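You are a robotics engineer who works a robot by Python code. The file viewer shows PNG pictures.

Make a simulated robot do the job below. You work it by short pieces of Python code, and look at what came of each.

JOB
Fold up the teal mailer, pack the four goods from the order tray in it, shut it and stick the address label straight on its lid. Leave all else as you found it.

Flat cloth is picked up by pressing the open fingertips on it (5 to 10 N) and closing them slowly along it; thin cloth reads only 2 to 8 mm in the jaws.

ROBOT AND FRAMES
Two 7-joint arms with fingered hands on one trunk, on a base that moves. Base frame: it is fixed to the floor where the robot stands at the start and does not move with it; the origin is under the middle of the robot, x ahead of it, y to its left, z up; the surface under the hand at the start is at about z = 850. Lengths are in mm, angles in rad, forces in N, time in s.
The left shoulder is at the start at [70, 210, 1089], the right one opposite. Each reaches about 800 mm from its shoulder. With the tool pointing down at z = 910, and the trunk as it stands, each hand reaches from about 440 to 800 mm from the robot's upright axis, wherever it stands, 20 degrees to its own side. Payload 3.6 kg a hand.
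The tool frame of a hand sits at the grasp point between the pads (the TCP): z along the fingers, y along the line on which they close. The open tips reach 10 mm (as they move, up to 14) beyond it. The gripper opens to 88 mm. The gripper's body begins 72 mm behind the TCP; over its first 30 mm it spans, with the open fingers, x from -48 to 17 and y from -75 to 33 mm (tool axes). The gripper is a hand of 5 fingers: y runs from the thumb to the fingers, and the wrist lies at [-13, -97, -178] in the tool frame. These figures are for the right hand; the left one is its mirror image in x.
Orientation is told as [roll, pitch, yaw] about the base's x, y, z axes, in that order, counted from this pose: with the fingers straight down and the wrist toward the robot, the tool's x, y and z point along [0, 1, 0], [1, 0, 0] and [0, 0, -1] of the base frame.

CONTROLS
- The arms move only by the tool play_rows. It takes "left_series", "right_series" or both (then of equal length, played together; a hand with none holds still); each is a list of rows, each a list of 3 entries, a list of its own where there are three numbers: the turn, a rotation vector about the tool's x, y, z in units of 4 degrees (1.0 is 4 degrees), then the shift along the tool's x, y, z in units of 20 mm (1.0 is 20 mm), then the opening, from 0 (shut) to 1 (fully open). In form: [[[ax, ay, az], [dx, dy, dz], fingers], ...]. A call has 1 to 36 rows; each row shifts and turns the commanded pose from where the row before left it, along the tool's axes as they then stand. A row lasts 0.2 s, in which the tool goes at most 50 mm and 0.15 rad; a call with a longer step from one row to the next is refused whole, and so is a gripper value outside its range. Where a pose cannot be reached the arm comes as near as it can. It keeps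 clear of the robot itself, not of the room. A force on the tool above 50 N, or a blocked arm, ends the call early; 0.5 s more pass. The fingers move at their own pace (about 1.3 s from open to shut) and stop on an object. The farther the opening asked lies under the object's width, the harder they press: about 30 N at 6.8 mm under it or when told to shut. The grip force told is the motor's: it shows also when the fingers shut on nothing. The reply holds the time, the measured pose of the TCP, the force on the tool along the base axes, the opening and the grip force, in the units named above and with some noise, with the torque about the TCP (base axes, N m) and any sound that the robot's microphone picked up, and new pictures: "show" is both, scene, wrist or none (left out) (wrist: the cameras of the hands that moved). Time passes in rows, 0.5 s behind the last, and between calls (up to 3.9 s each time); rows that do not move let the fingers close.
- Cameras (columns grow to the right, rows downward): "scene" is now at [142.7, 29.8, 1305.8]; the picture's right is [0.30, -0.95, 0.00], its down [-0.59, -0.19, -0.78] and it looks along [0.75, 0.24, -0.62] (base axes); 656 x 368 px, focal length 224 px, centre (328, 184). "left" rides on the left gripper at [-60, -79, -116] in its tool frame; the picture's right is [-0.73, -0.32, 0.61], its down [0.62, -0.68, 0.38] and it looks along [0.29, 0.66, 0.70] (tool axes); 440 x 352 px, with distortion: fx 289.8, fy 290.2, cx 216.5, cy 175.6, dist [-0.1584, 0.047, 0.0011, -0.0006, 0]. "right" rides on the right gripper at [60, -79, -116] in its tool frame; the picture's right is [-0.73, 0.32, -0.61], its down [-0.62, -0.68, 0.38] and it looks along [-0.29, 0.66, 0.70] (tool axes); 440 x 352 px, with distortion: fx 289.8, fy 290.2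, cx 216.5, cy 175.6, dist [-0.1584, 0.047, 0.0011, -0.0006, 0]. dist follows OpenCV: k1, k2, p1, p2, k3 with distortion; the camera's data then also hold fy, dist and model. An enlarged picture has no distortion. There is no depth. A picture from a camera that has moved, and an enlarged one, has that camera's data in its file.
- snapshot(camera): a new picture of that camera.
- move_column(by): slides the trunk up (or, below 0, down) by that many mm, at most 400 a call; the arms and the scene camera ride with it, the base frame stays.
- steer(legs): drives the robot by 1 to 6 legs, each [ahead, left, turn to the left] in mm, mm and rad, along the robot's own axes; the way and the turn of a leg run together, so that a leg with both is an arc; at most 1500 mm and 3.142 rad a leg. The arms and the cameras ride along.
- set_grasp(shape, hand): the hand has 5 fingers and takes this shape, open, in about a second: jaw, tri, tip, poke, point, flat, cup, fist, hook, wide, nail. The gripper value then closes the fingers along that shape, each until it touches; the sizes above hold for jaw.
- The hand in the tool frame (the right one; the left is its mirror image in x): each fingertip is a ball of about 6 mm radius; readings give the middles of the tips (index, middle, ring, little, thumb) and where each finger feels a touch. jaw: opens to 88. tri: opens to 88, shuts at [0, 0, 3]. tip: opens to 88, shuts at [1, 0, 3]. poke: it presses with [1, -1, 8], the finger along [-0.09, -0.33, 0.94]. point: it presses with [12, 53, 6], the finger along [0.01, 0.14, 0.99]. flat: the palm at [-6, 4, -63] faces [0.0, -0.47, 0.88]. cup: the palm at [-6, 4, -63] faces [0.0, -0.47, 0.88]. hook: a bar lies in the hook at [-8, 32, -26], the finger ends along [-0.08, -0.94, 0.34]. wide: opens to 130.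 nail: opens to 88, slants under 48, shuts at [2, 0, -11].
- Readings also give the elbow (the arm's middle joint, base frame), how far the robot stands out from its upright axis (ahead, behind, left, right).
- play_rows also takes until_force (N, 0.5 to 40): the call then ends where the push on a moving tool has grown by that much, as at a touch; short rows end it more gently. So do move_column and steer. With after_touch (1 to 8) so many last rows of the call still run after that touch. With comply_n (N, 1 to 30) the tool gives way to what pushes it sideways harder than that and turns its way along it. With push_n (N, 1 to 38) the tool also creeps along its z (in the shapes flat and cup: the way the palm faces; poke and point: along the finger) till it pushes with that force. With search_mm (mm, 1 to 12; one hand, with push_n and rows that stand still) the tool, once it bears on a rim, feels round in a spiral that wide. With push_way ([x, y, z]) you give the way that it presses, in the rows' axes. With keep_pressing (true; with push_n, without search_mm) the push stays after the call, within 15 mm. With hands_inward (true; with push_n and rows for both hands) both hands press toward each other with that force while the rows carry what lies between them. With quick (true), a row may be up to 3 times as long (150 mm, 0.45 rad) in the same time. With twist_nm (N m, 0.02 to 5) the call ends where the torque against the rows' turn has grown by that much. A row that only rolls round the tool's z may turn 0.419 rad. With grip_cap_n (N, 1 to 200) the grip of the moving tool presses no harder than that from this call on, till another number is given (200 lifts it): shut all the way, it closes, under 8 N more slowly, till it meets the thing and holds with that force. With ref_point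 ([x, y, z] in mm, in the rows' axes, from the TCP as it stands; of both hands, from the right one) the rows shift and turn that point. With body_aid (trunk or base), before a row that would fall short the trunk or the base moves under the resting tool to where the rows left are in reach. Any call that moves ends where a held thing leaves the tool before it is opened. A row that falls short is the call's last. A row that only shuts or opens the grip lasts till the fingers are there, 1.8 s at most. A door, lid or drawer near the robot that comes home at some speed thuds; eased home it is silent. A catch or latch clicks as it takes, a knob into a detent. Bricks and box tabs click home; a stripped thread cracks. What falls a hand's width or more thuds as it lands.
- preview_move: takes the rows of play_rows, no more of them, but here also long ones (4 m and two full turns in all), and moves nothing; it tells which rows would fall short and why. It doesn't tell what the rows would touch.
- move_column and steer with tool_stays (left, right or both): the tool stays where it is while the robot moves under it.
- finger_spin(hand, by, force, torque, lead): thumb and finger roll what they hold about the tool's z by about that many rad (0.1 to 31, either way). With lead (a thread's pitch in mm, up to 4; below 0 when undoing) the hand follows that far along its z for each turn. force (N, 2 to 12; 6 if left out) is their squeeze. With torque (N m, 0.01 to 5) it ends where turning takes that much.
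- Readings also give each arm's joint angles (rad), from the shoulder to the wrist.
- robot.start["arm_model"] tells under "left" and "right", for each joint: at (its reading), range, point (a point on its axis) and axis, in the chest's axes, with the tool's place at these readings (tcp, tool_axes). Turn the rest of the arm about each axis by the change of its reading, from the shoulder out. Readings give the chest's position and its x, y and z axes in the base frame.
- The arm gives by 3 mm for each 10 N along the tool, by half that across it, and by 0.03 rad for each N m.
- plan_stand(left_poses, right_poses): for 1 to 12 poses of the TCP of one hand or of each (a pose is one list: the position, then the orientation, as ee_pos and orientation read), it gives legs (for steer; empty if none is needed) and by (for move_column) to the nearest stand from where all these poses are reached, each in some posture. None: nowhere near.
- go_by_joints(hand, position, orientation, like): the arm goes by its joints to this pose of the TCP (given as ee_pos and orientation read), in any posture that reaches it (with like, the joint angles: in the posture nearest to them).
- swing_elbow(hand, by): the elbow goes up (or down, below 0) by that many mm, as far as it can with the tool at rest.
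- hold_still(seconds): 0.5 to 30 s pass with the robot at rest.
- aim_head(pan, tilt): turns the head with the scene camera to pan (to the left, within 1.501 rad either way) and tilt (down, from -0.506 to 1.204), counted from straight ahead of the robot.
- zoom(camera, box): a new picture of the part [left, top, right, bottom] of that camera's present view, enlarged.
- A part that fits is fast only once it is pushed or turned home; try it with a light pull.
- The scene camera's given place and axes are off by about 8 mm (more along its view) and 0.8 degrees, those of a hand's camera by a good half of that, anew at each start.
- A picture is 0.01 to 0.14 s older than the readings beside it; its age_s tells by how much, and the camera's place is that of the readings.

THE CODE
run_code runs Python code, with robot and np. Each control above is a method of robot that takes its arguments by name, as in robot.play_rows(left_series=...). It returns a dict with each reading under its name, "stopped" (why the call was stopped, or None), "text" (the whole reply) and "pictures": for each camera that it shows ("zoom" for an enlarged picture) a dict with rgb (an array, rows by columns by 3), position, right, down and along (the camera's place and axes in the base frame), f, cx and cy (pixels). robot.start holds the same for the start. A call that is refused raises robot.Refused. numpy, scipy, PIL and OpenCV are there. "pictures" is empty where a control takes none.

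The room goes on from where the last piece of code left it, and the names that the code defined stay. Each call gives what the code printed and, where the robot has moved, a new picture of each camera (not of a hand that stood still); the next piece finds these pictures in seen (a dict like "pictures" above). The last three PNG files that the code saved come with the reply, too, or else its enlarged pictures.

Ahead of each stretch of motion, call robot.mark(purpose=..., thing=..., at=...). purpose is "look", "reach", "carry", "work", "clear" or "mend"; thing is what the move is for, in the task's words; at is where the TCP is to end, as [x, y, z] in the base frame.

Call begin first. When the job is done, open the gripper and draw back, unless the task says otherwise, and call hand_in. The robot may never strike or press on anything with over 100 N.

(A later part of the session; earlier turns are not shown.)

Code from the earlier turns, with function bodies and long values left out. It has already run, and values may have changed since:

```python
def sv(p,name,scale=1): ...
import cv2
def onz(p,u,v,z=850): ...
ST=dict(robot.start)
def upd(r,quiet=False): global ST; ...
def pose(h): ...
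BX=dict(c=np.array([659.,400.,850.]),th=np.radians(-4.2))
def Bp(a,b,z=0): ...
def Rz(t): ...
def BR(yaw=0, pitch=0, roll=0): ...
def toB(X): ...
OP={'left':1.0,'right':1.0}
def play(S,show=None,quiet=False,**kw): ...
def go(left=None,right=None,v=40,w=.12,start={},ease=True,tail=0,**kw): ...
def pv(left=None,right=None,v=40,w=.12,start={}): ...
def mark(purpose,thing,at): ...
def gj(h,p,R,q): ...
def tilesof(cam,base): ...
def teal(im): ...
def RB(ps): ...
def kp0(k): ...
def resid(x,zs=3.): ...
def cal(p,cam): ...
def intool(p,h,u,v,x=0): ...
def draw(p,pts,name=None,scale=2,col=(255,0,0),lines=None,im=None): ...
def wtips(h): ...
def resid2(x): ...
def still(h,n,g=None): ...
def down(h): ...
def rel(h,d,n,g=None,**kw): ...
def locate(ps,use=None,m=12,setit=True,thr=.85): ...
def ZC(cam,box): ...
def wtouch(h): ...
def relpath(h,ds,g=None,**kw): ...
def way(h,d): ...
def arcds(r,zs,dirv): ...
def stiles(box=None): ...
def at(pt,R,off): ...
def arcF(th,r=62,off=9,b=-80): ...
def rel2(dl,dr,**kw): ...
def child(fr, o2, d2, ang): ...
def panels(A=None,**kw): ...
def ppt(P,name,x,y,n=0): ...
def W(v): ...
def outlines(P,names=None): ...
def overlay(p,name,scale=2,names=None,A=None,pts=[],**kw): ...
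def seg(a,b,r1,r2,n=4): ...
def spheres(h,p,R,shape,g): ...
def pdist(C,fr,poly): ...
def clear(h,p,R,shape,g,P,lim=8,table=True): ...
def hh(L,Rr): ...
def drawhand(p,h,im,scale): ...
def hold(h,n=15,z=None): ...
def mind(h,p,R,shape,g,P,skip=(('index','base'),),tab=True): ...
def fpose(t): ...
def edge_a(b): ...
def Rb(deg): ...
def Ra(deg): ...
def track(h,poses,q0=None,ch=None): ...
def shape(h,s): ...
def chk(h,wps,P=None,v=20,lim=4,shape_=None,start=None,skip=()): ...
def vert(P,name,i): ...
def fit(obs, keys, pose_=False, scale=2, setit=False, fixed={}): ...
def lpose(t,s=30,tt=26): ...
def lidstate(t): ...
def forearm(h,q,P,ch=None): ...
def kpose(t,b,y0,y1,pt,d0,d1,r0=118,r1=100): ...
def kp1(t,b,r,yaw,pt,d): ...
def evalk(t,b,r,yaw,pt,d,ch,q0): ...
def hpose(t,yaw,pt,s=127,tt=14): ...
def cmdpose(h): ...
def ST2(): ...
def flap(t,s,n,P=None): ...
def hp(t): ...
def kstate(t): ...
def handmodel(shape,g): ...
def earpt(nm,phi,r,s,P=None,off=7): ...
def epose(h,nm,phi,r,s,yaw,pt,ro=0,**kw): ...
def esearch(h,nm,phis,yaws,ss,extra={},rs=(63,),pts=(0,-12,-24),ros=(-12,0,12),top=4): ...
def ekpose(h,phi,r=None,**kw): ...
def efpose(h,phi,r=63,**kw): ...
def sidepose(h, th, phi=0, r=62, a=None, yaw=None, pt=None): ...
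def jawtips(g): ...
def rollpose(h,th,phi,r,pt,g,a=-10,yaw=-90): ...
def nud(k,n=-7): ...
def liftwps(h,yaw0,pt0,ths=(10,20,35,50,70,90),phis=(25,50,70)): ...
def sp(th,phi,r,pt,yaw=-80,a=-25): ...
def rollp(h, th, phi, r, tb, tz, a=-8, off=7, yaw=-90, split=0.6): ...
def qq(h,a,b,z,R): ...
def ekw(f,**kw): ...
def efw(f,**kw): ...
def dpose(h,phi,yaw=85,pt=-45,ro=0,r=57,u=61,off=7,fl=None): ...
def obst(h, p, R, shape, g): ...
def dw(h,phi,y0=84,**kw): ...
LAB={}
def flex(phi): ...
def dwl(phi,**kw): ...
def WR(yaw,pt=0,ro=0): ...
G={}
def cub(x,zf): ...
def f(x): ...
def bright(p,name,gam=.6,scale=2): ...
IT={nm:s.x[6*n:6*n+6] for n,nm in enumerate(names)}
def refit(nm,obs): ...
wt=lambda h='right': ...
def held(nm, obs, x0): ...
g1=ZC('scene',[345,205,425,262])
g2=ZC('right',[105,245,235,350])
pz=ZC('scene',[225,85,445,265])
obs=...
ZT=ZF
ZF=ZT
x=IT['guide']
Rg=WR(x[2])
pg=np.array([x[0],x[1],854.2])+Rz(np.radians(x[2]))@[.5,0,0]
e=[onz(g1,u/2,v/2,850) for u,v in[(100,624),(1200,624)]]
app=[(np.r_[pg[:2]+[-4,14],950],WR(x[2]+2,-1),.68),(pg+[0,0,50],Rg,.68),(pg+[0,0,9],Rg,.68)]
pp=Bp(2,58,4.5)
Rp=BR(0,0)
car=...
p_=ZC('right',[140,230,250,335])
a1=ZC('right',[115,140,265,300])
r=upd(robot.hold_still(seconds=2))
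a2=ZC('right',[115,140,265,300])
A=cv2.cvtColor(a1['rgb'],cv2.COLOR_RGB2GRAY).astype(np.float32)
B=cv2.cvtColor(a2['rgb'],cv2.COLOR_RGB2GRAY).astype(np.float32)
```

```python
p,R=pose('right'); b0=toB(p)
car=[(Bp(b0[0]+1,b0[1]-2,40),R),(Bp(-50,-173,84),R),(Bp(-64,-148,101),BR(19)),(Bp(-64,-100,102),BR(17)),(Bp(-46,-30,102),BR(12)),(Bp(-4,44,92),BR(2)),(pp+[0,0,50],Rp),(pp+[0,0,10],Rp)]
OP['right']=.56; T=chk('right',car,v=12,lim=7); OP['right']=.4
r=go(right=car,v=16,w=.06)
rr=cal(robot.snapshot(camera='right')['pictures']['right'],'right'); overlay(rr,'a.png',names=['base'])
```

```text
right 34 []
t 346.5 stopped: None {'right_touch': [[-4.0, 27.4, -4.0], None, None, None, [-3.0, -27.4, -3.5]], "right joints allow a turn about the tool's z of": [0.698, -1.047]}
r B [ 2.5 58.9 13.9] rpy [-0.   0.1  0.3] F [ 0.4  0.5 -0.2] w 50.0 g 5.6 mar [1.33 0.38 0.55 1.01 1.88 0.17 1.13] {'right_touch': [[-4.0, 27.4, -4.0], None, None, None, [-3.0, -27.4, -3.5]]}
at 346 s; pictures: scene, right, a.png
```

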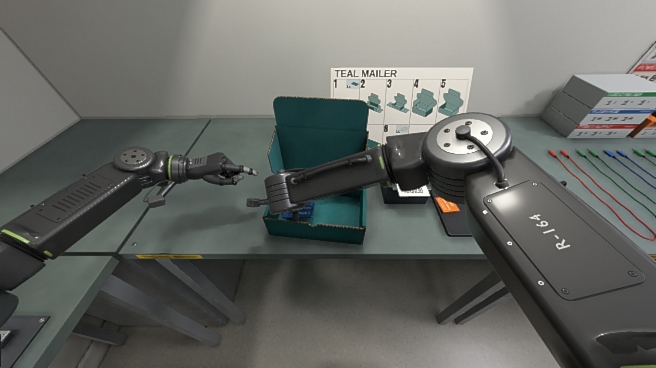

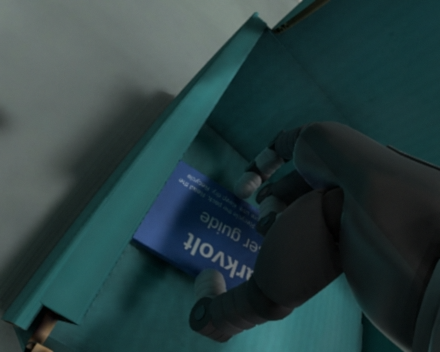

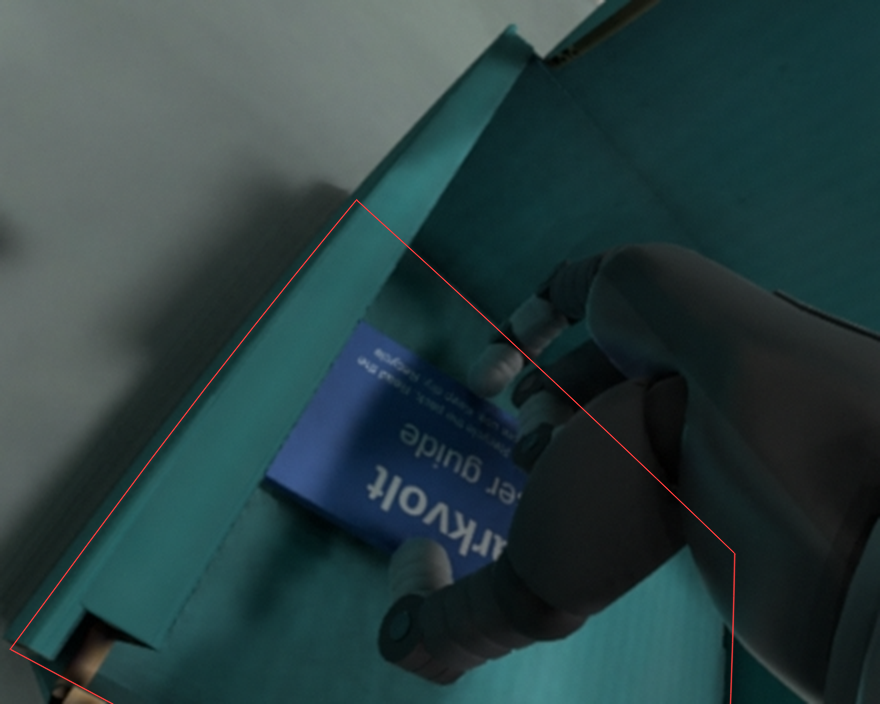

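```python
r=relpath('right',[[0,0,-4],[0,0,-3.5],[0,0,-2],[0,0,0],[0,0,3],[0,0,6]],g=[.4,.4,.4,.4,.68,.68],grip_cap_n=6)
print('disp',onz(G['r1'],178/2,148/2,850).round(0),onz(G['r1'],322/2,95/2,850).round(0),onz(LAB['s2'],350/2,675/2,850).round(0))
x=IT['batt']; Rg=WR(x[2]); pg=np.array([x[0],x[1],863.6])+Rz(np.radians(x[2]))@[.5,0,0]
ex=[(pp+[0,0,55],Rp,.68),(Bp(-6,40,98),BR(3),.66),(Bp(-46,-30,104),BR(12),.6),(Bp(-66,-110,106),BR(17),.6),(np.array([510,-30,965.]),WR(10),.6),(np.array([565,-130,945.]),Rg,.6)]
T=chk('right',ex,v=12,lim=7); print(min(min(obst('right',t[0],t[1],'nail',t[2]).values()) for t in T))
print(obst('right',ex[-1][0],Rg,'tri',1.),obst('right',pg+[0,0,40],Rg,'tri',.72),obst('right',pg,Rg,'tri',.72))
r=pv(right=ex+[(pg,Rg)],v=36)
```

```text
t 348.2 stopped: None {"right joints allow a turn about the tool's z of": [0.698, -1.047]}
r B [ 3.1 56.7 12.3] rpy [-0.   0.1  0.3] F [-1.  -0.4  0.2] w 58.6 g 0.1 mar [1.35 0.39 0.57 1.01 1.9  0.15 1.14] {}
disp [602. -84. 850.] [704. -91. 850.] [605.  32. 850.]
right 45 []
27
{'disp': 15, 'card': 140} {'disp': 14, 'card': 119} {'disp': 12, 'card': 119}
18 rows: every row is in reach
right fingertips at the last pose, as now bent (base frame): [[621.0, -136.0, 870.0], [583.0, -146.0, 909.0], [581.0, -160.0, 917.0], [582.0, -170.0, 922.0], [550.0, -141.0, 871.0]]
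at 348 s; pictures: scene, right
```

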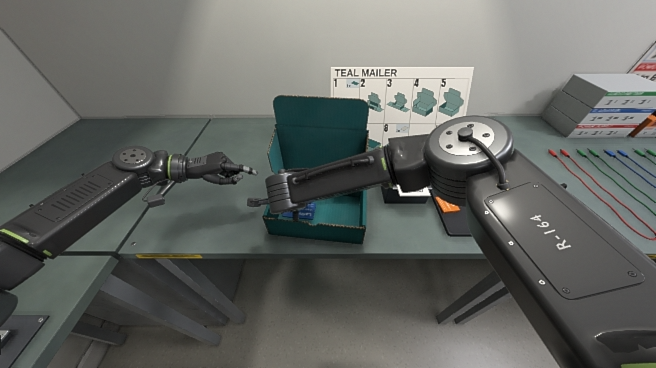

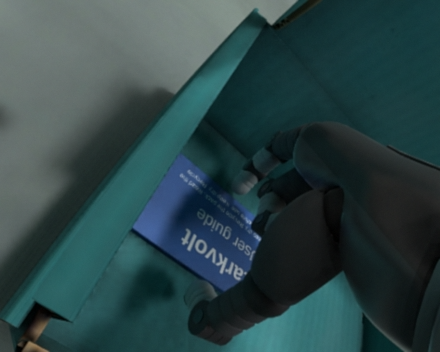

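```python
x=IT['phone']; Rg=WR(x[2]); pg=np.array([x[0],x[1],864.3])+Rz(np.radians(x[2]))@[.5,0,0]
ex=[(pp+[0,0,55],Rp,.68),(Bp(-6,40,98),BR(3),.68),(Bp(-46,-30,104),BR(12),.68),(Bp(-66,-110,106),BR(17),.68),(np.array([520,-40,965.]),WR(14),.68),(np.array([595,-185,945.]),WR(21),.8),(pg+[-3,4,48],Rg,.9)]
T=chk('right',ex,v=12,lim=7); print(min(min(obst('right',t[0],t[1],'nail',t[2]).values()) for t in T))
r=pv(right=ex+[(pg,Rg)],v=36); assert 'every row' in r['text']
mark('reach','mobile phone',pg)
r=go(right=ex,v=38,grip_cap_n=200)
shape('right','tri')
rr=cal(robot.snapshot(camera='right')['pictures']['right'],'right')
def cubl(nm,zf=None):
    C=cub(IT[nm],zf or ZF); return [np.array([C[(1,1,k)],C[(1,-1,k)],C[(-1,-1,k)],C[(-1,1,k)],C[(1,1,k)]]) for k in(0,1)]
draw(rr,[],'a.png',2,col=(255,60,60),lines=cubl('phone')+cubl('batt')+cubl('chg'))
z=ZC('scene',[255,170,385,255]); overlay(z,'b.png',names=['base'])
```

```text
right 55 []
32
21 rows: every row is in reach
right fingertips at the last pose, as now bent (base frame): [[656.0, -224.0, 871.0], [624.0, -246.0, 910.0], [627.0, -260.0, 918.0], [631.0, -269.0, 923.0], [591.0, -253.0, 872.0]]
t 352.7 stopped: None {"right joints allow a turn about the tool's z of": [2.269, -0.873]}
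r B [ 119.7 -438.5   65.3] rpy [-0.1  0.1 33.3] F [-0.1 -0.5  0.3] w 79.7 g 0.1 mar [1.24 1.39 0.56 1.18 0.86 0.71 2.51] {}
right tri None [[7.1, 46.3, 3.3], [-7.8, 45.4, 2.9], [-21.0, -6.3, -46.7], [-30.8, -7.1, -51.8], [-0.5, -50.1, 1.2]] 80.3
at 354 s; pictures: scene, right, a.png, b.png
```

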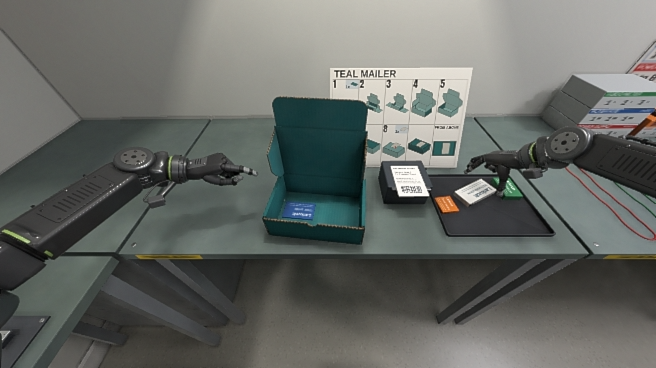

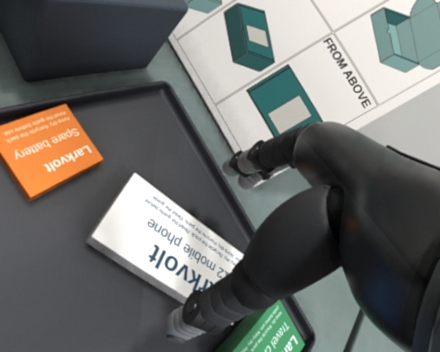

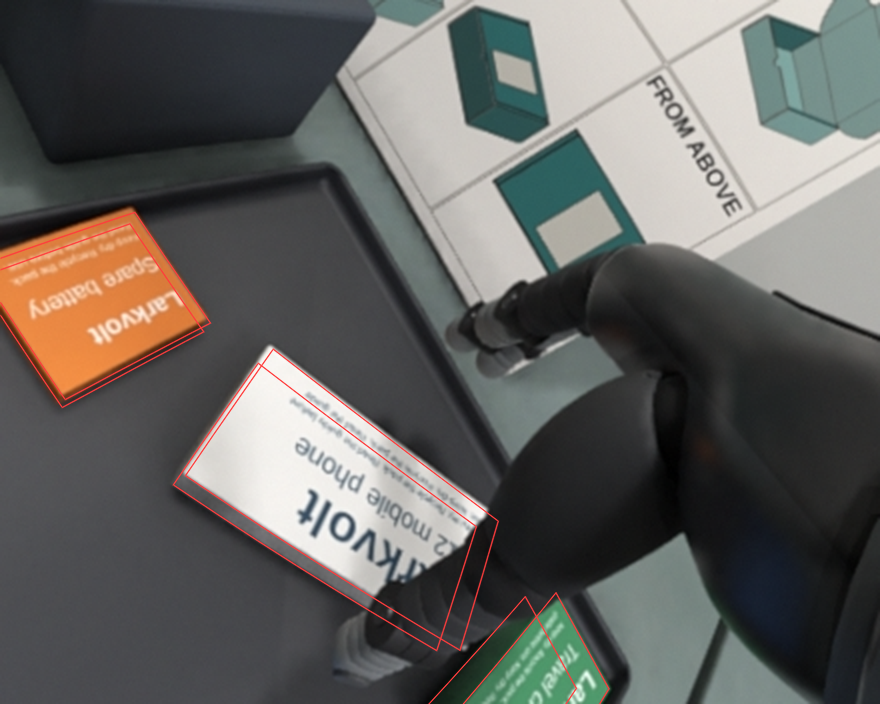

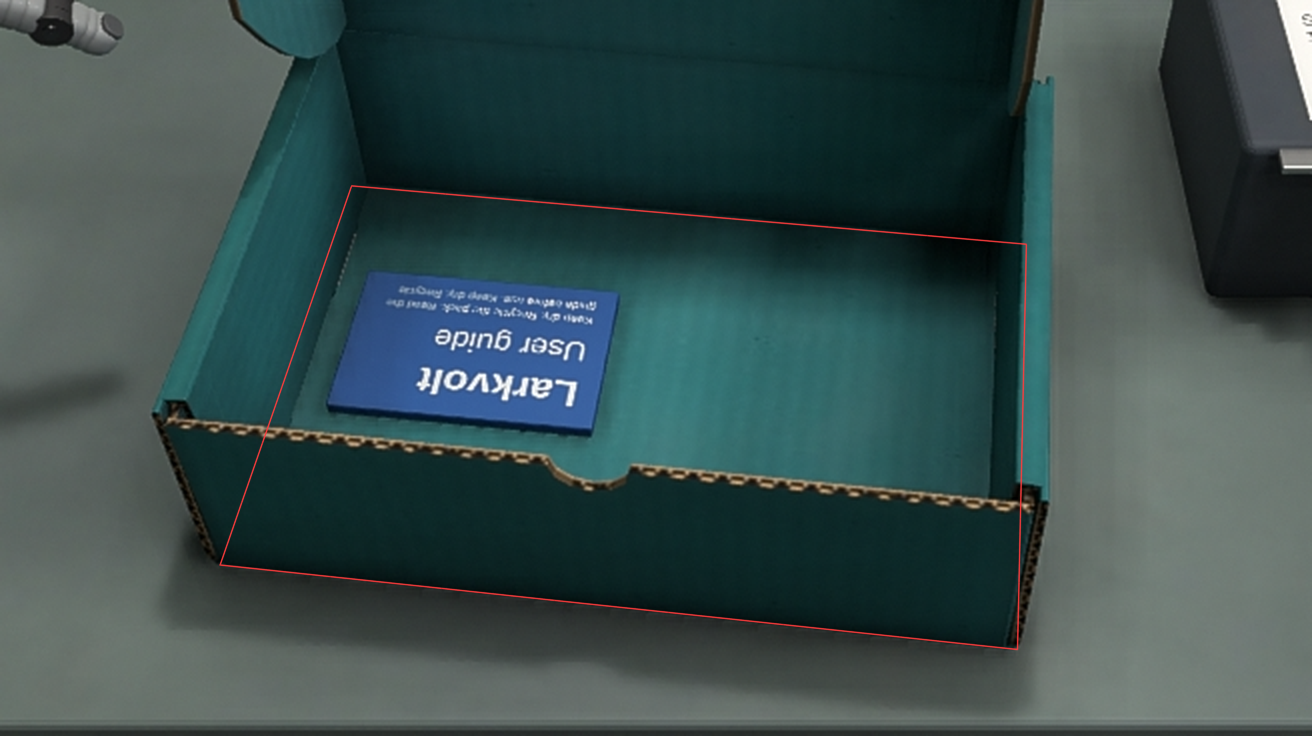

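```python
r=go(right=[(pg+[0,0,22],Rg,.78),(pg,Rg,.78)],v=16); print(pose('right')[0],pg)
r=play(still('right',2,g=.4),grip_cap_n=14); print(wt())
mark('carry','mobile phone',Bp(16,-45,13))
r=relpath('right',[[0,0,4],[0,0,8],[0,0,10]]); print(wt())
rr=cal(robot.snapshot(camera='right')['pictures']['right'],'right'); sv(rr,'a.png',2)
pp=Bp(14,-45,13.1); Rp=BR(0,0)
print(clear('right',pp,Rp,'tri',.72,panels(),14,table=False))
car=[(np.array([585,-185,945.]),WR(20)),(np.array([515,-50,972.]),WR(12)),(Bp(-70,-130,118),BR(12)),(Bp(-52,-60,114),BR(5)),(Bp(4,-42,104),BR(0)),(pp+[0,0,55],Rp),(pp+[0,0,10],Rp)]
OP['right']=.58; T=chk('right',car,v=12,lim=8); OP['right']=.4
r=pv(right=car,v=30)
```

```text
t 355.9 stopped: None {'right_touch': [None, [-10.1, 40.6, 9.6], None, None, None], "right joints allow a turn about the tool's z of": [0.175, -0.698]}
r B [ 129.2 -442.4   14.5] rpy [ 0.   0.1 33.9] F [-0.2 -0.1  0.4] w 69.3 g 0.1 mar [1.4  1.46 0.58 1.17 0.73 0.8  2.35] {'right_touch': [None, [-10.1, 40.6, 9.6], None, None, None]}
[ 628.8 -239.3  864.5] [ 626.96 -238.84  864.3 ]
t 357.6 stopped: None {'left_mean force': [-0.22, 0.06, 0.09], 'right_mean force': [0.3, 0.19, 2.08], 'right_touch': [[8.1, 24.8, 3.7], [-8.7, 25.8, 4.0], None, None, [-0.2, -27.6, 3.6]], "right joints allow a turn about the tool's z of": [0.175, -0.698]}
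r B [ 127.4 -441.4   13.4] rpy [ 0.   0.  33.9] F [-0.2  0.6  2.5] w 46.6 g 14.4 mar [1.4  1.46 0.58 1.17 0.73 0.8  2.35] {'right_touch': [[8.1, 24.8, 3.7], [-8.7, 25.8, 4.0], None, None, [-0.2, -27.6, 3.6]]}
[array([ 646.4, -220.3,  859.7]), array([ 654.3, -235.2,  859.4]), None, None, array([ 602.2, -249.6,  859.8])]
t 358.7 stopped: None {'right_touch': [[6.9, 24.2, 2.4], [-7.0, 25.7, 3.4], None, None, [-0.2, -27.1, 2.1]], "right joints allow a turn about the tool's z of": [0.175, -0.698]}
r B [ 126.8 -442.4   34.7] rpy [ 0.   0.1 33.9] F [ 0.1  0.1 -1.3] w 44.6 g 13.8 mar [1.34 1.44 0.58 1.21 0.78 0.76 2.4 ] {'right_touch': [[6.9, 24.2, 2.4], [-7.0, 25.7, 3.4], None, None, [-0.2, -27.1, 2.1]]}
[array([ 645.5, -222.6,  882.3]), array([ 652.7, -234.6,  881.3]), None, None, array([ 601.8, -250.4,  882.6])]
[('thumb', 'base', 2), ('index', 'base', 2), ('index2', 'k', 11), ('others', 'base', 2), ('others', 'k', 11)]
right 53 []
22 rows: every row is in reach
right fingertips at the last pose, as now bent (base frame): [[609.0, 174.0, 872.0], [607.0, 160.0, 872.0], [572.0, 151.0, 929.0], [569.0, 143.0, 933.0], [550.0, 177.0, 873.0]]
at 359 s; pictures: scene, right, a.png
```

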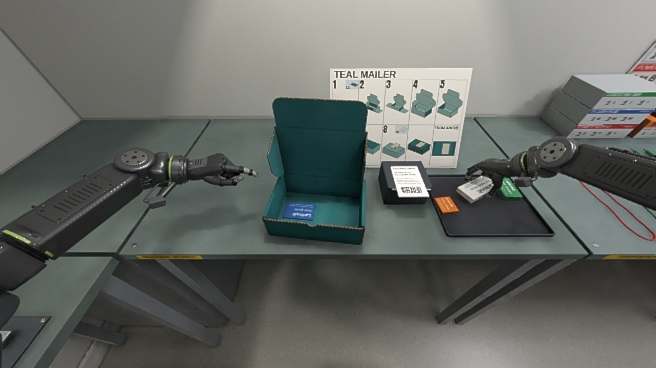

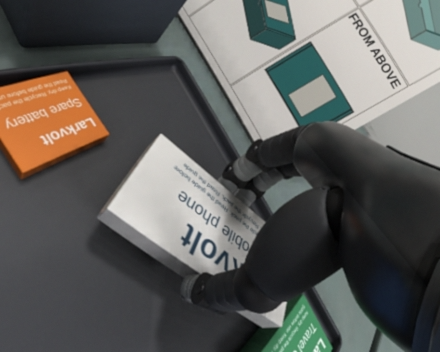

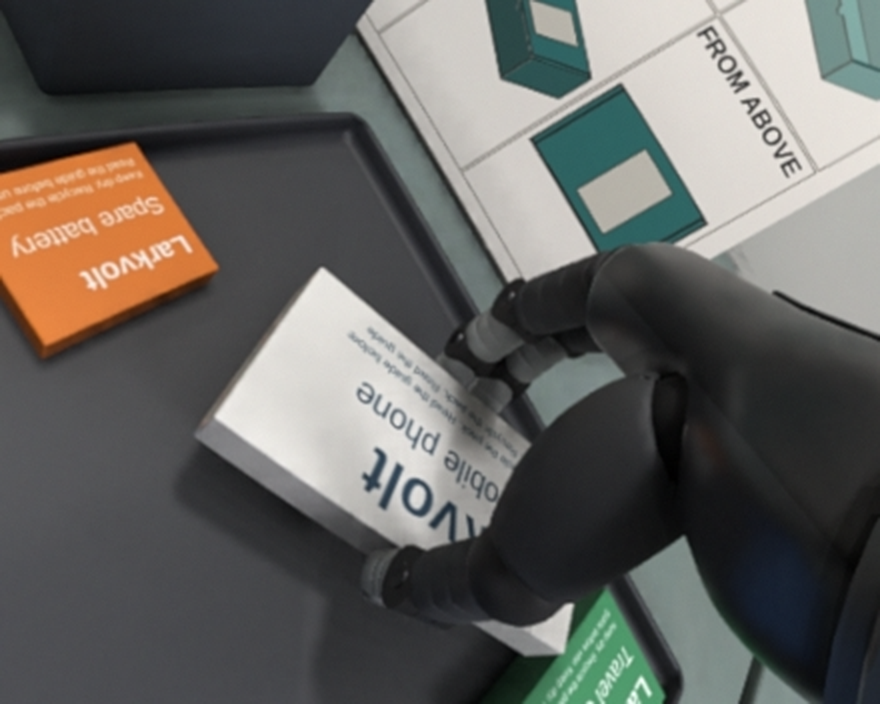

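```python
y=held('phone',[(rr,322,267,(1,1,1)),(rr,207,425,(-1,1,1)),(rr,194,436,(-1,1,0)),(rr,563,654,(-1,-1,1)),(rr,528,657,(-1,-1,0))],[627,-239,882,0,0,24])
p,R=pose('right'); o=R.T@(y[:3]-p); print('in tool',o.round(1),'yaw diff',y[5]-IT['phone'][2])
r=go(right=car,v=30)
rr=cal(robot.snapshot(camera='right')['pictures']['right'],'right'); overlay(rr,'a.png',names=['base'])
z=ZC('scene',[255,170,385,255]); overlay(z,'b.png',names=['base'])
```

```text
phone [ 624.6 -238.   883.4   -1.7   -2.3   24.8] [0.1 0.5 0.6 0.5 0.5]
in tool [ 1.5 -1.3  1.3] yaw diff 0.3944016210947865
t 364.3 stopped: None {'right_touch': [[7.5, 23.9, 3.2], [-8.3, 24.2, 3.1], None, None, [-0.8, -28.2, 3.0]], "right joints allow a turn about the tool's z of": [1.396, -1.047]}
r B [ 11.9 -44.9  26.9] rpy [0.2 0.1 0.1] F [-0.5 -0.2 -0.7] w 44.3 g 14.6 mar [1.17 0.64 0.39 0.71 1.9  0.28 1.04] {'right_touch': [[7.5, 23.9, 3.2], [-8.3, 24.2, 3.1], None, None, [-0.8, -28.2, 3.0]]}
at 364 s; pictures: scene, right, a.png, b.png
```

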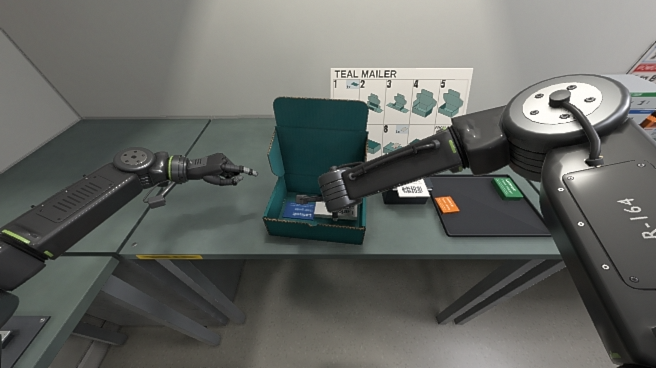

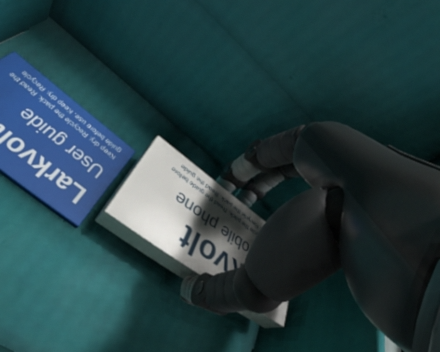

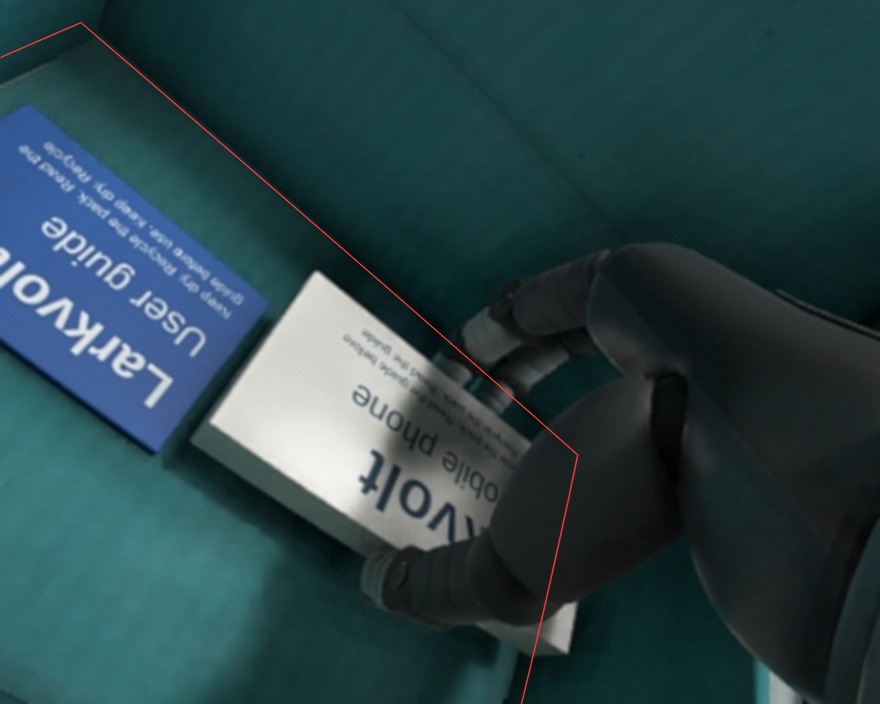

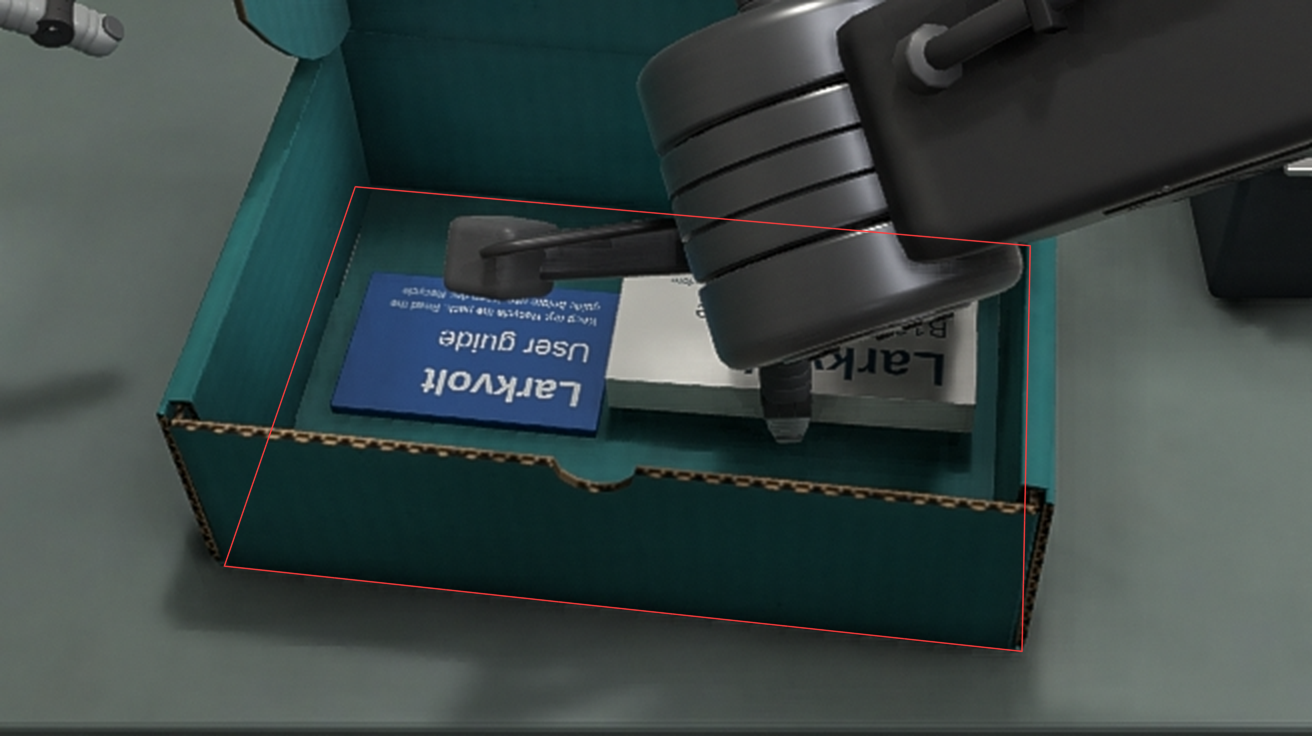

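```python
r=relpath('right',[[0,-.7,-4],[0,-.5,-4],[0,0,-3],[0,0,-2]],until_force=2)
r=relpath('right',[[0,0,0],[0,0,2]],g=.72,grip_cap_n=200,quiet=True)
x=IT['chg']; print(x)
for yaw,g in[(x[2],1.),(x[2]+90,.7)]:
    Rg=WR(yaw); pg=np.array([x[0],x[1],866.]); print(yaw,track('right',[(np.array([595,-185,945.]),WR(yaw/2)),(pg+[0,0,50],Rg),(pg,Rg)],q0=np.array([1.4,.6,-2.,1.3,-2.,-.6,.5]))[0])
    r_=pv(right=[(pp+[0,0,90],Rp),(Bp(-66,-110,106),BR(17)),(np.array([595,-185,945.]),WR(yaw/2)),(pg+[0,0,50],Rg),(pg,Rg)],v=40)
print(onz(G['s1'],1210/2,620/2,862),onz(G['s1'],770/2,78/2,862),cub(x,ZF))
```

```text
t 365.9 stopped: stopped in row 4 (right hand): the force on the tool changed by as much as was asked; the commanded pose now lies on the row's line, as far along as the tool got {'right_touch': [[7.4, 24.3, 3.2], [-7.2, 24.5, 3.2], None, None, [2.1, -27.6, 2.8]], "right joints allow a turn about the tool's z of": [1.396, -1.047], 'stopped in row 4 (right hand)': "the force on the tool changed by as much as was asked; the commanded pose now lies on the row's line, as far along as the tool got"}
r B [ 15.6 -46.9  12.3] rpy [0.2 0.1 0.1] F [ 0.3  0.1 -1.4] w 44.6 g 14.2 mar [1.2  0.64 0.38 0.73 1.94 0.29 1.03] {'right_touch': [[7.4, 24.3, 3.2], [-7.2, 24.5, 3.2], None, None, [2.1, -27.6, 2.8]]}
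[ 635.81 -336.5    -4.64   74.42   47.41   17.12]
-4.636412473069566 [(0.03, 3, 0, 0.0), (0.03, 7, 9, 0.07), (0.03, 7, 10, 0.08)]
22 rows: every row is in reach
right fingertips at the last pose, as now bent (base frame): [[672.0, -332.0, 865.0], [671.0, -347.0, 865.0], [627.0, -357.0, 915.0], [625.0, -366.0, 920.0], [597.0, -333.0, 864.0]]
85.36358752693043 [(0.26, 3, 0, 0.0), (0.03, 6, 14, 0.39), (0.03, 6, 26, 0.33)]
24 rows: right hand would fall short: row 19, 20, 21, 22, 24 (row 19: joint 5, 6 at its end (1 is at the shoulder); short by 17.0 mm and 0.07 rad; no clear posture reaches the last pose from here; it does with the base 200.0 mm ahead and 0.0 to the left; with body_aid the robot looks for a place from which the rows are in reach)
right fingertips at the last pose, as now bent (base frame): [[631.0, -299.0, 865.0], [646.0, -300.0, 865.0], [655.0, -344.0, 915.0], [664.0, -346.0, 920.0], [631.0, -374.0, 865.0]]
[ 483.2  -368.26  862.  ] [ 696.3  -376.37  862.  ] {(-1, -1, 0): array([ 596.81, -357.12,  853.42]), (-1, -1, 1): array([ 596.81, -357.12,  870.55]), (-1, 1, 0): array([ 600.64, -309.86,  853.42]), (-1, 1, 1): array([ 600.64, -309.86,  870.55]), (1, -1, 0): array([ 670.98, -363.13,  853.42]), (1, -1, 1): array([ 670.98, -363.13,  870.55]), (1, 1, 0): array([ 674.81, -315.88,  853.42]), (1, 1, 1): array([ 674.81, -315.88,  870.55])}
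at 368 s; pictures: scene, right
```

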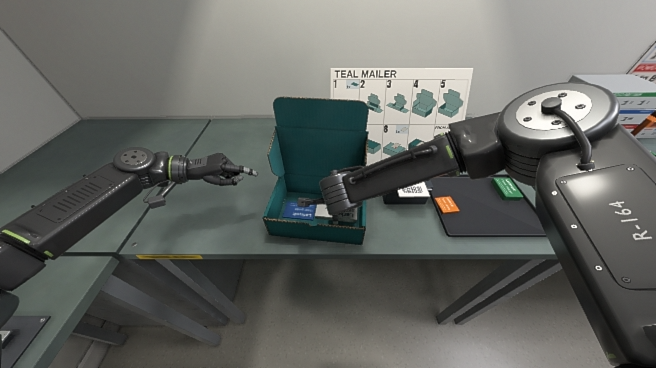

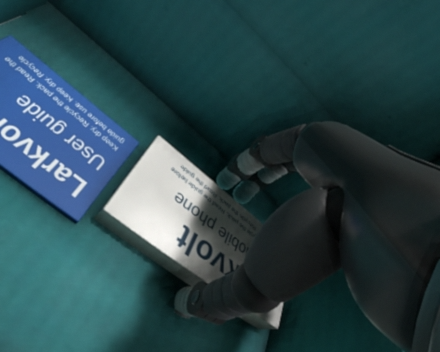

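```python
Rg=WR(x[2]); pg=np.array([x[0],x[1],867.])
p,R=pose('right'); b0=toB(p)
ex=[(Bp(b0[0]-1,b0[1],60),Rp,.72),(Bp(2,-44,98),BR(1),.72),(Bp(-50,-62,106),BR(6),.72),(Bp(-70,-130,108),BR(13),.74),(np.array([520,-60,962.]),WR(8),.8),(np.array([600,-230,940.]),WR(0),.95),(pg+[-1,2,32],Rg,1.)]
T=chk('right',ex,v=12,lim=7); print(min(min(obst('right',t[0],t[1],'tri',t[2]).values()) for t in T))
r=pv(right=ex+[(pg,Rg)],v=38); assert 'every row' in r['text']
mark('reach','travel charger',pg)
r=go(right=ex,v=38,tail=1); print(ST['right_fingertips'],pose('right')[0])
rr=cal(robot.snapshot(camera='right')['pictures']['right'],'right')
draw(rr,[],'a.png',2,col=(255,60,60),lines=cubl('chg'))
z=ZC('scene',[480,160,560,215]); draw(z,[],'b.png',2,col=(255,60,60),lines=cubl('chg'))
z2=ZC('scene',[255,170,385,255]); overlay(z2,'c.png',names=['base'])
```

```text
right 59 []
25
20 rows: every row is in reach
right fingertips at the last pose, as now bent (base frame): [[672.0, -332.0, 866.0], [671.0, -347.0, 866.0], [627.0, -357.0, 916.0], [625.0, -365.0, 921.0], [597.0, -333.0, 866.0]]
t 372.9 stopped: None {"right joints allow a turn about the tool's z of": [1.92, -0.698]}
r B [ 150.7 -537.2   49.8] rpy [-0.3  0.1  4.7] F [-0.4 -0.4 -0.4] w 87.7 g 0.0 mar [1.3  1.43 0.52 1.06 1.03 0.8  2.93] {}
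[[6.6, 49.5, 1.7], [-7.2, 49.7, 2.7], [-21.0, -6.1, -46.5], [-29.3, -7.2, -51.3], [0.3, -51.0, 0.9]] [ 634.6 -336.3  899.8]
at 373 s; pictures: scene, right, a.png, b.png, c.png
```

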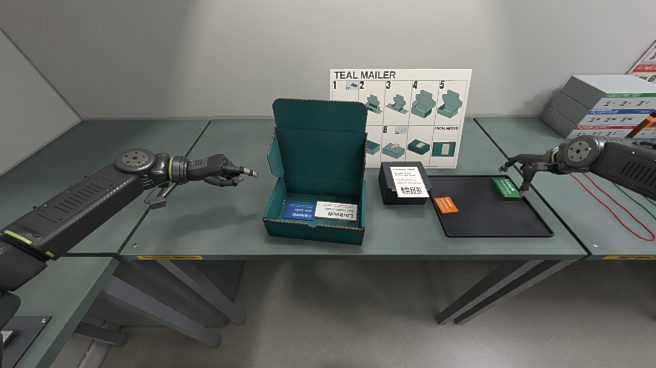

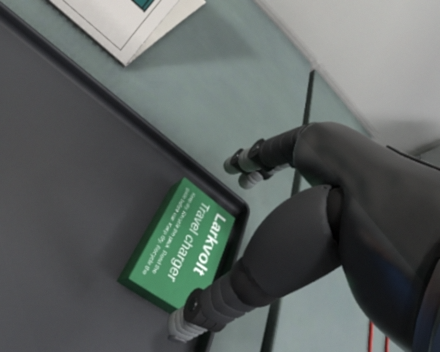

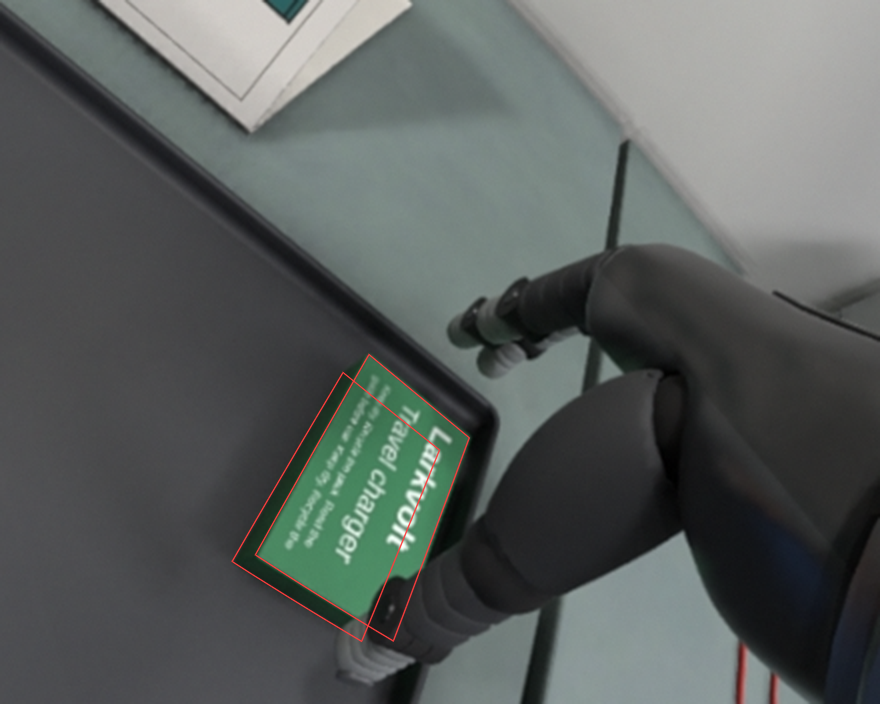

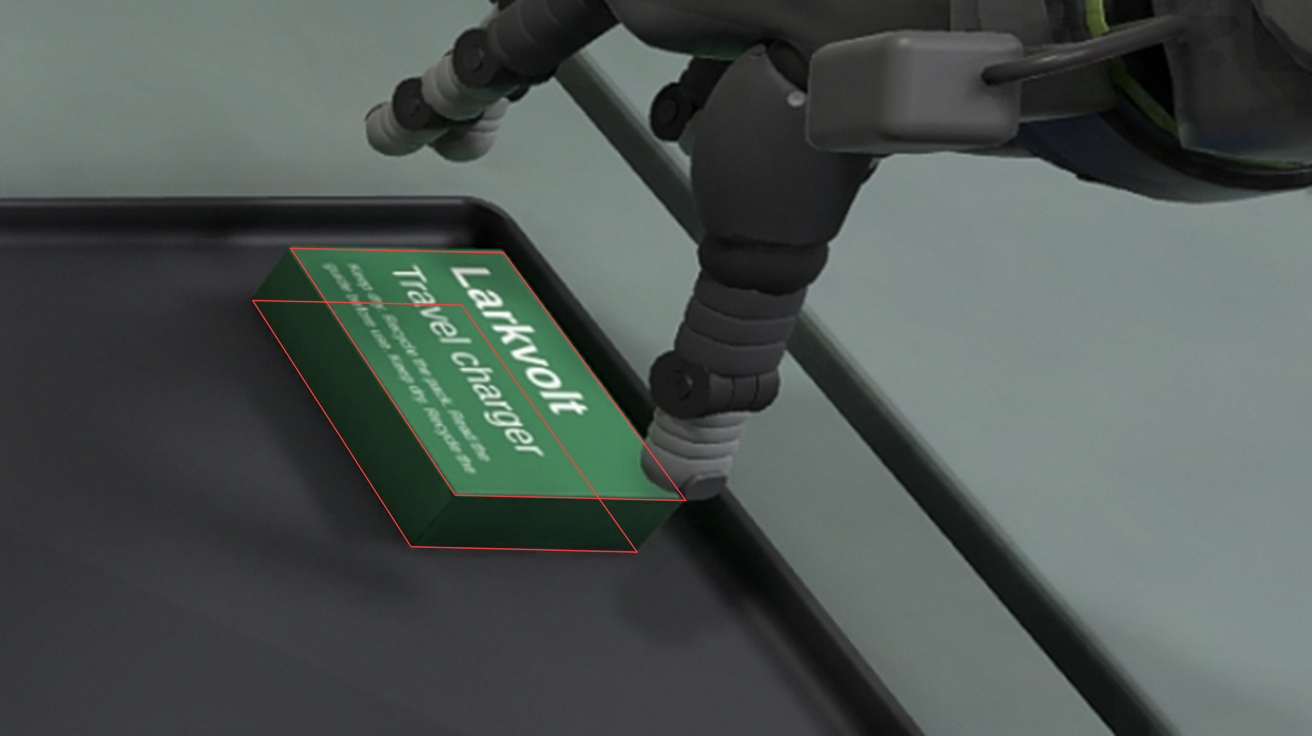

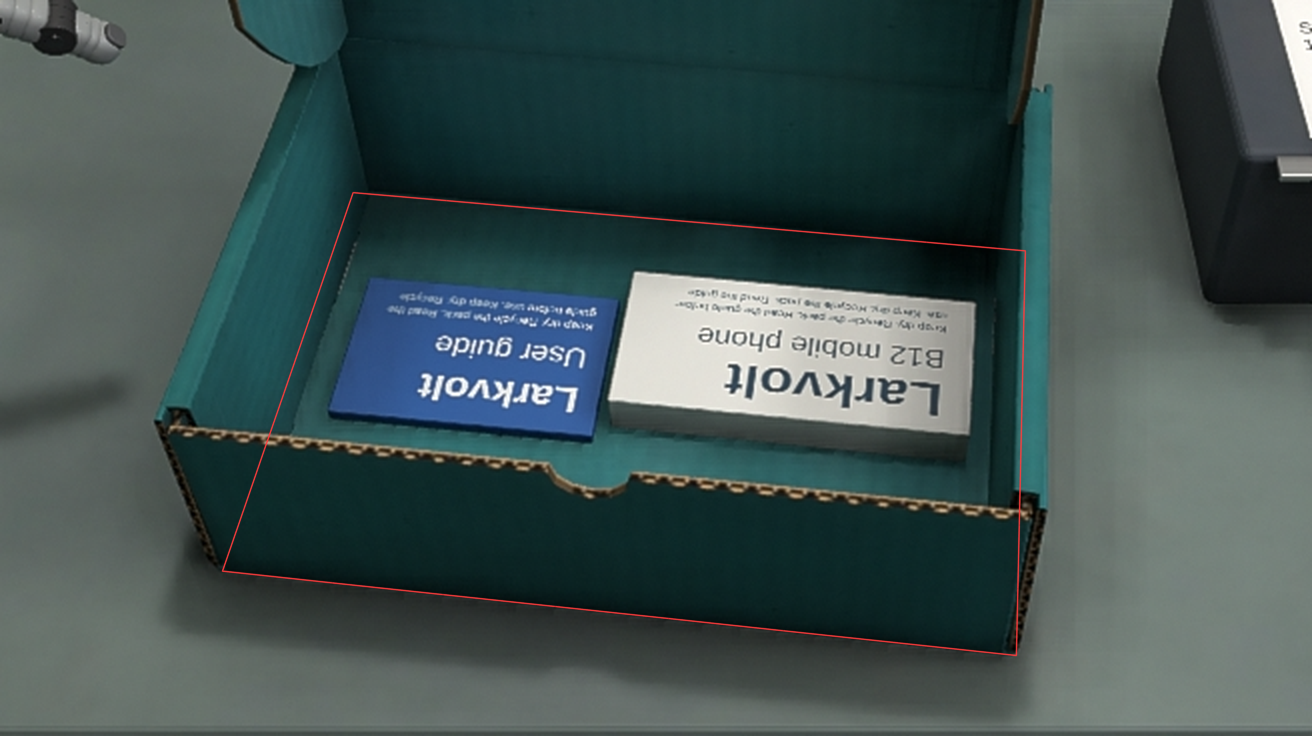

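```python
r=go(right=[(pg+[-.3,0,14],Rg,1.),(pg+[-.3,0,-.5],Rg,.95)],v=12); print(pose('right')[0],pg)
r=play(still('right',2,g=.6),grip_cap_n=14); print(wt())
pp=Bp(2,57,19.6); Rp=BR(0,0)
mark('carry','travel charger',pp)
r=relpath('right',[[0,0,4],[0,1,8],[0,2,10]]); print(wt())
rr=cal(robot.snapshot(camera='right')['pictures']['right'],'right'); sv(rr,'a.png',2)
print(clear('right',pp,Rp,'tri',.96,panels(),14,table=False))
car=[(np.array([595,-240,945.]),WR(2)),(np.array([515,-60,970.]),WR(10)),(Bp(-72,-130,116),BR(14)),(Bp(-56,-30,112),BR(10)),(Bp(-3,48,104),BR(1)),(pp+[0,0,55],Rp),(pp+[0,0,10],Rp)]
OP['right']=.82; T=chk('right',car,v=12,lim=8); print(min(min(obst('right',t[0],t[1],'tri',t[2]).values()) for t in T)); OP['right']=.6
r=pv(right=car,v=32)
```

```text
t 374.2 stopped: None {"right joints allow a turn about the tool's z of": [0.0, -0.524]}
r B [ 151.8 -535.4   16.8] rpy [ 0.3 -0.3  4.9] F [-0.4  0.2  0.4] w 84.4 g 0.0 mar [1.4  1.46 0.55 1.01 0.98 0.88 2.89] {}
[ 636.  -334.7  866.8] [ 635.81 -336.5   867.  ]
t 375.7 stopped: None {'left_mean force': [-0.03, 0.14, 0.04], 'right_mean force': [-0.15, 0.03, 0.3], 'right_touch': [[8.0, 37.4, -3.7], [-6.9, 38.3, 3.1], None, None, [0.4, -37.3, -4.0]], "right joints allow a turn about the tool's z of": [0.0, -0.524]}
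r B [ 151.7 -535.4   17.2] rpy [ 0.2 -0.3  4.8] F [-0.8 -0.5  1.5] w 76.5 g 13.9 mar [1.4  1.46 0.55 1.01 0.98 0.87 2.89] {'right_touch': [[8.0, 37.4, -3.7], [-6.9, 38.3, 3.1], None, None, [0.4, -37.3, -4.0]]}
[array([ 673.8, -329.7,  871.1]), array([ 673.6, -344.7,  864.3]), None, None, array([ 598.7, -331.4,  871. ])]
t 376.8 stopped: None {'right_touch': [[6.8, 37.1, -2.1], [-7.3, 37.2, 4.0], None, None, [1.4, -37.9, -3.7]], "right joints allow a turn about the tool's z of": [0.0, -0.698]}
r B [ 151.  -531.6   40.8] rpy [ 0.2 -0.4  4.8] F [-0.2 -0.2 -0.7] w 78.3 g 14.1 mar [1.34 1.44 0.55 1.06 1.04 0.83 2.95] {'right_touch': [[6.8, 37.1, -2.1], [-7.3, 37.2, 4.0], None, None, [1.4, -37.9, -3.7]]}
[array([ 673.3, -327.1,  893.2]), array([ 672.3, -341.1,  887. ]), None, None, array([ 598.1, -326.5,  894.2])]
[('thumb', 'base', 8), ('index', 'base', 9), ('others', 'base', 9)]
right 64 []
33
25 rows: every row is in reach
right fingertips at the last pose, as now bent (base frame): [[628.0, 274.0, 873.0], [623.0, 260.0, 874.0], [577.0, 254.0, 933.0], [575.0, 244.0, 938.0], [543.0, 281.0, 876.0]]
at 377 s; pictures: scene, right, a.png
```

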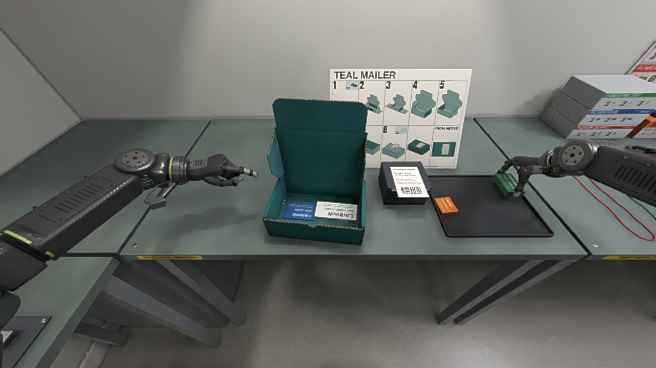

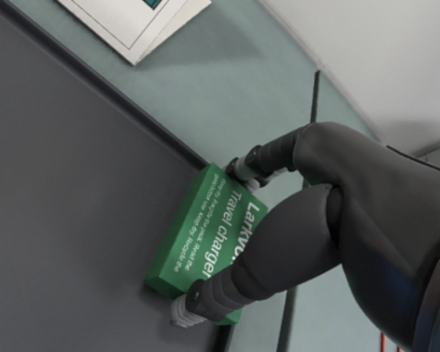

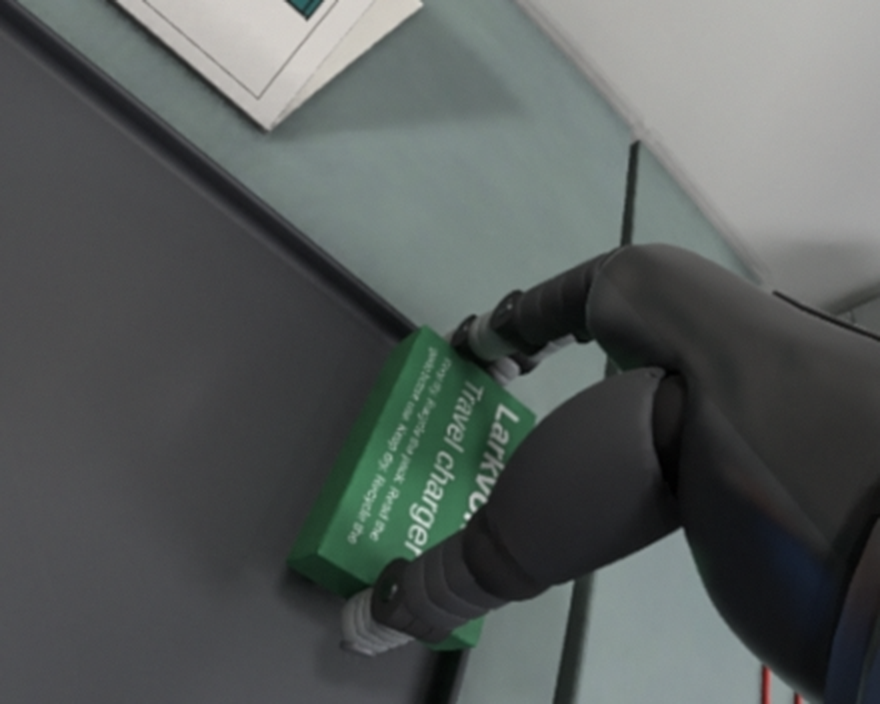

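```python
y=held('chg',[(rr,424,325,(1,1,1)),(rr,536,420,(1,-1,1)),(rr,320,557,(-1,1,1)),(rr,289,562,(-1,1,0)),(rr,401,346,(1,1,0)),(rr,473,648,(-1,-1,1))],[636,-333,885,0,0,-4])
p,R=pose('right'); print('in tool',(R.T@(y[:3]-p)).round(1))
a1=ZC('right',[135,150,285,335]); r=upd(robot.hold_still(seconds=1)); print(ST['right_grip_width'],ST['right_fingertips'],r.get('right_touch'),r.get('right_mean force'))
a2=ZC('right',[135,150,285,335]); bright(a2,'b.png',.7)
A=cv2.cvtColor(a1['rgb'],cv2.COLOR_RGB2GRAY).astype(np.float32); B=cv2.cvtColor(a2['rgb'],cv2.COLOR_RGB2GRAY).astype(np.float32)
print(cv2.phaseCorrelate(A[90:220,170:250],B[90:220,170:250]))
```

```text
chg [ 638.3 -335.5  881.6    0.6   -1.4   -3.4] [1.8 0.7 0.2 0.3 1.3 0.2]
in tool [-4.4  2.8  9.2]
78.1 [[6.9, 42.6, 5.1], [-7.5, 39.9, 4.6], [-21.5, -3.8, -55.1], [-30.7, -3.9, -59.1], [-0.6, -44.0, 4.2]] [[6.8, 36.1, -2.0], [-7.6, 35.6, 3.4], None, None, [-0.2, -38.4, -4.4]] [0.0, 0.21, -0.44]
((-0.664576404350143, 3.401449997291749), 0.8070045139171459)
at 378 s; pictures: scene, b.png
```

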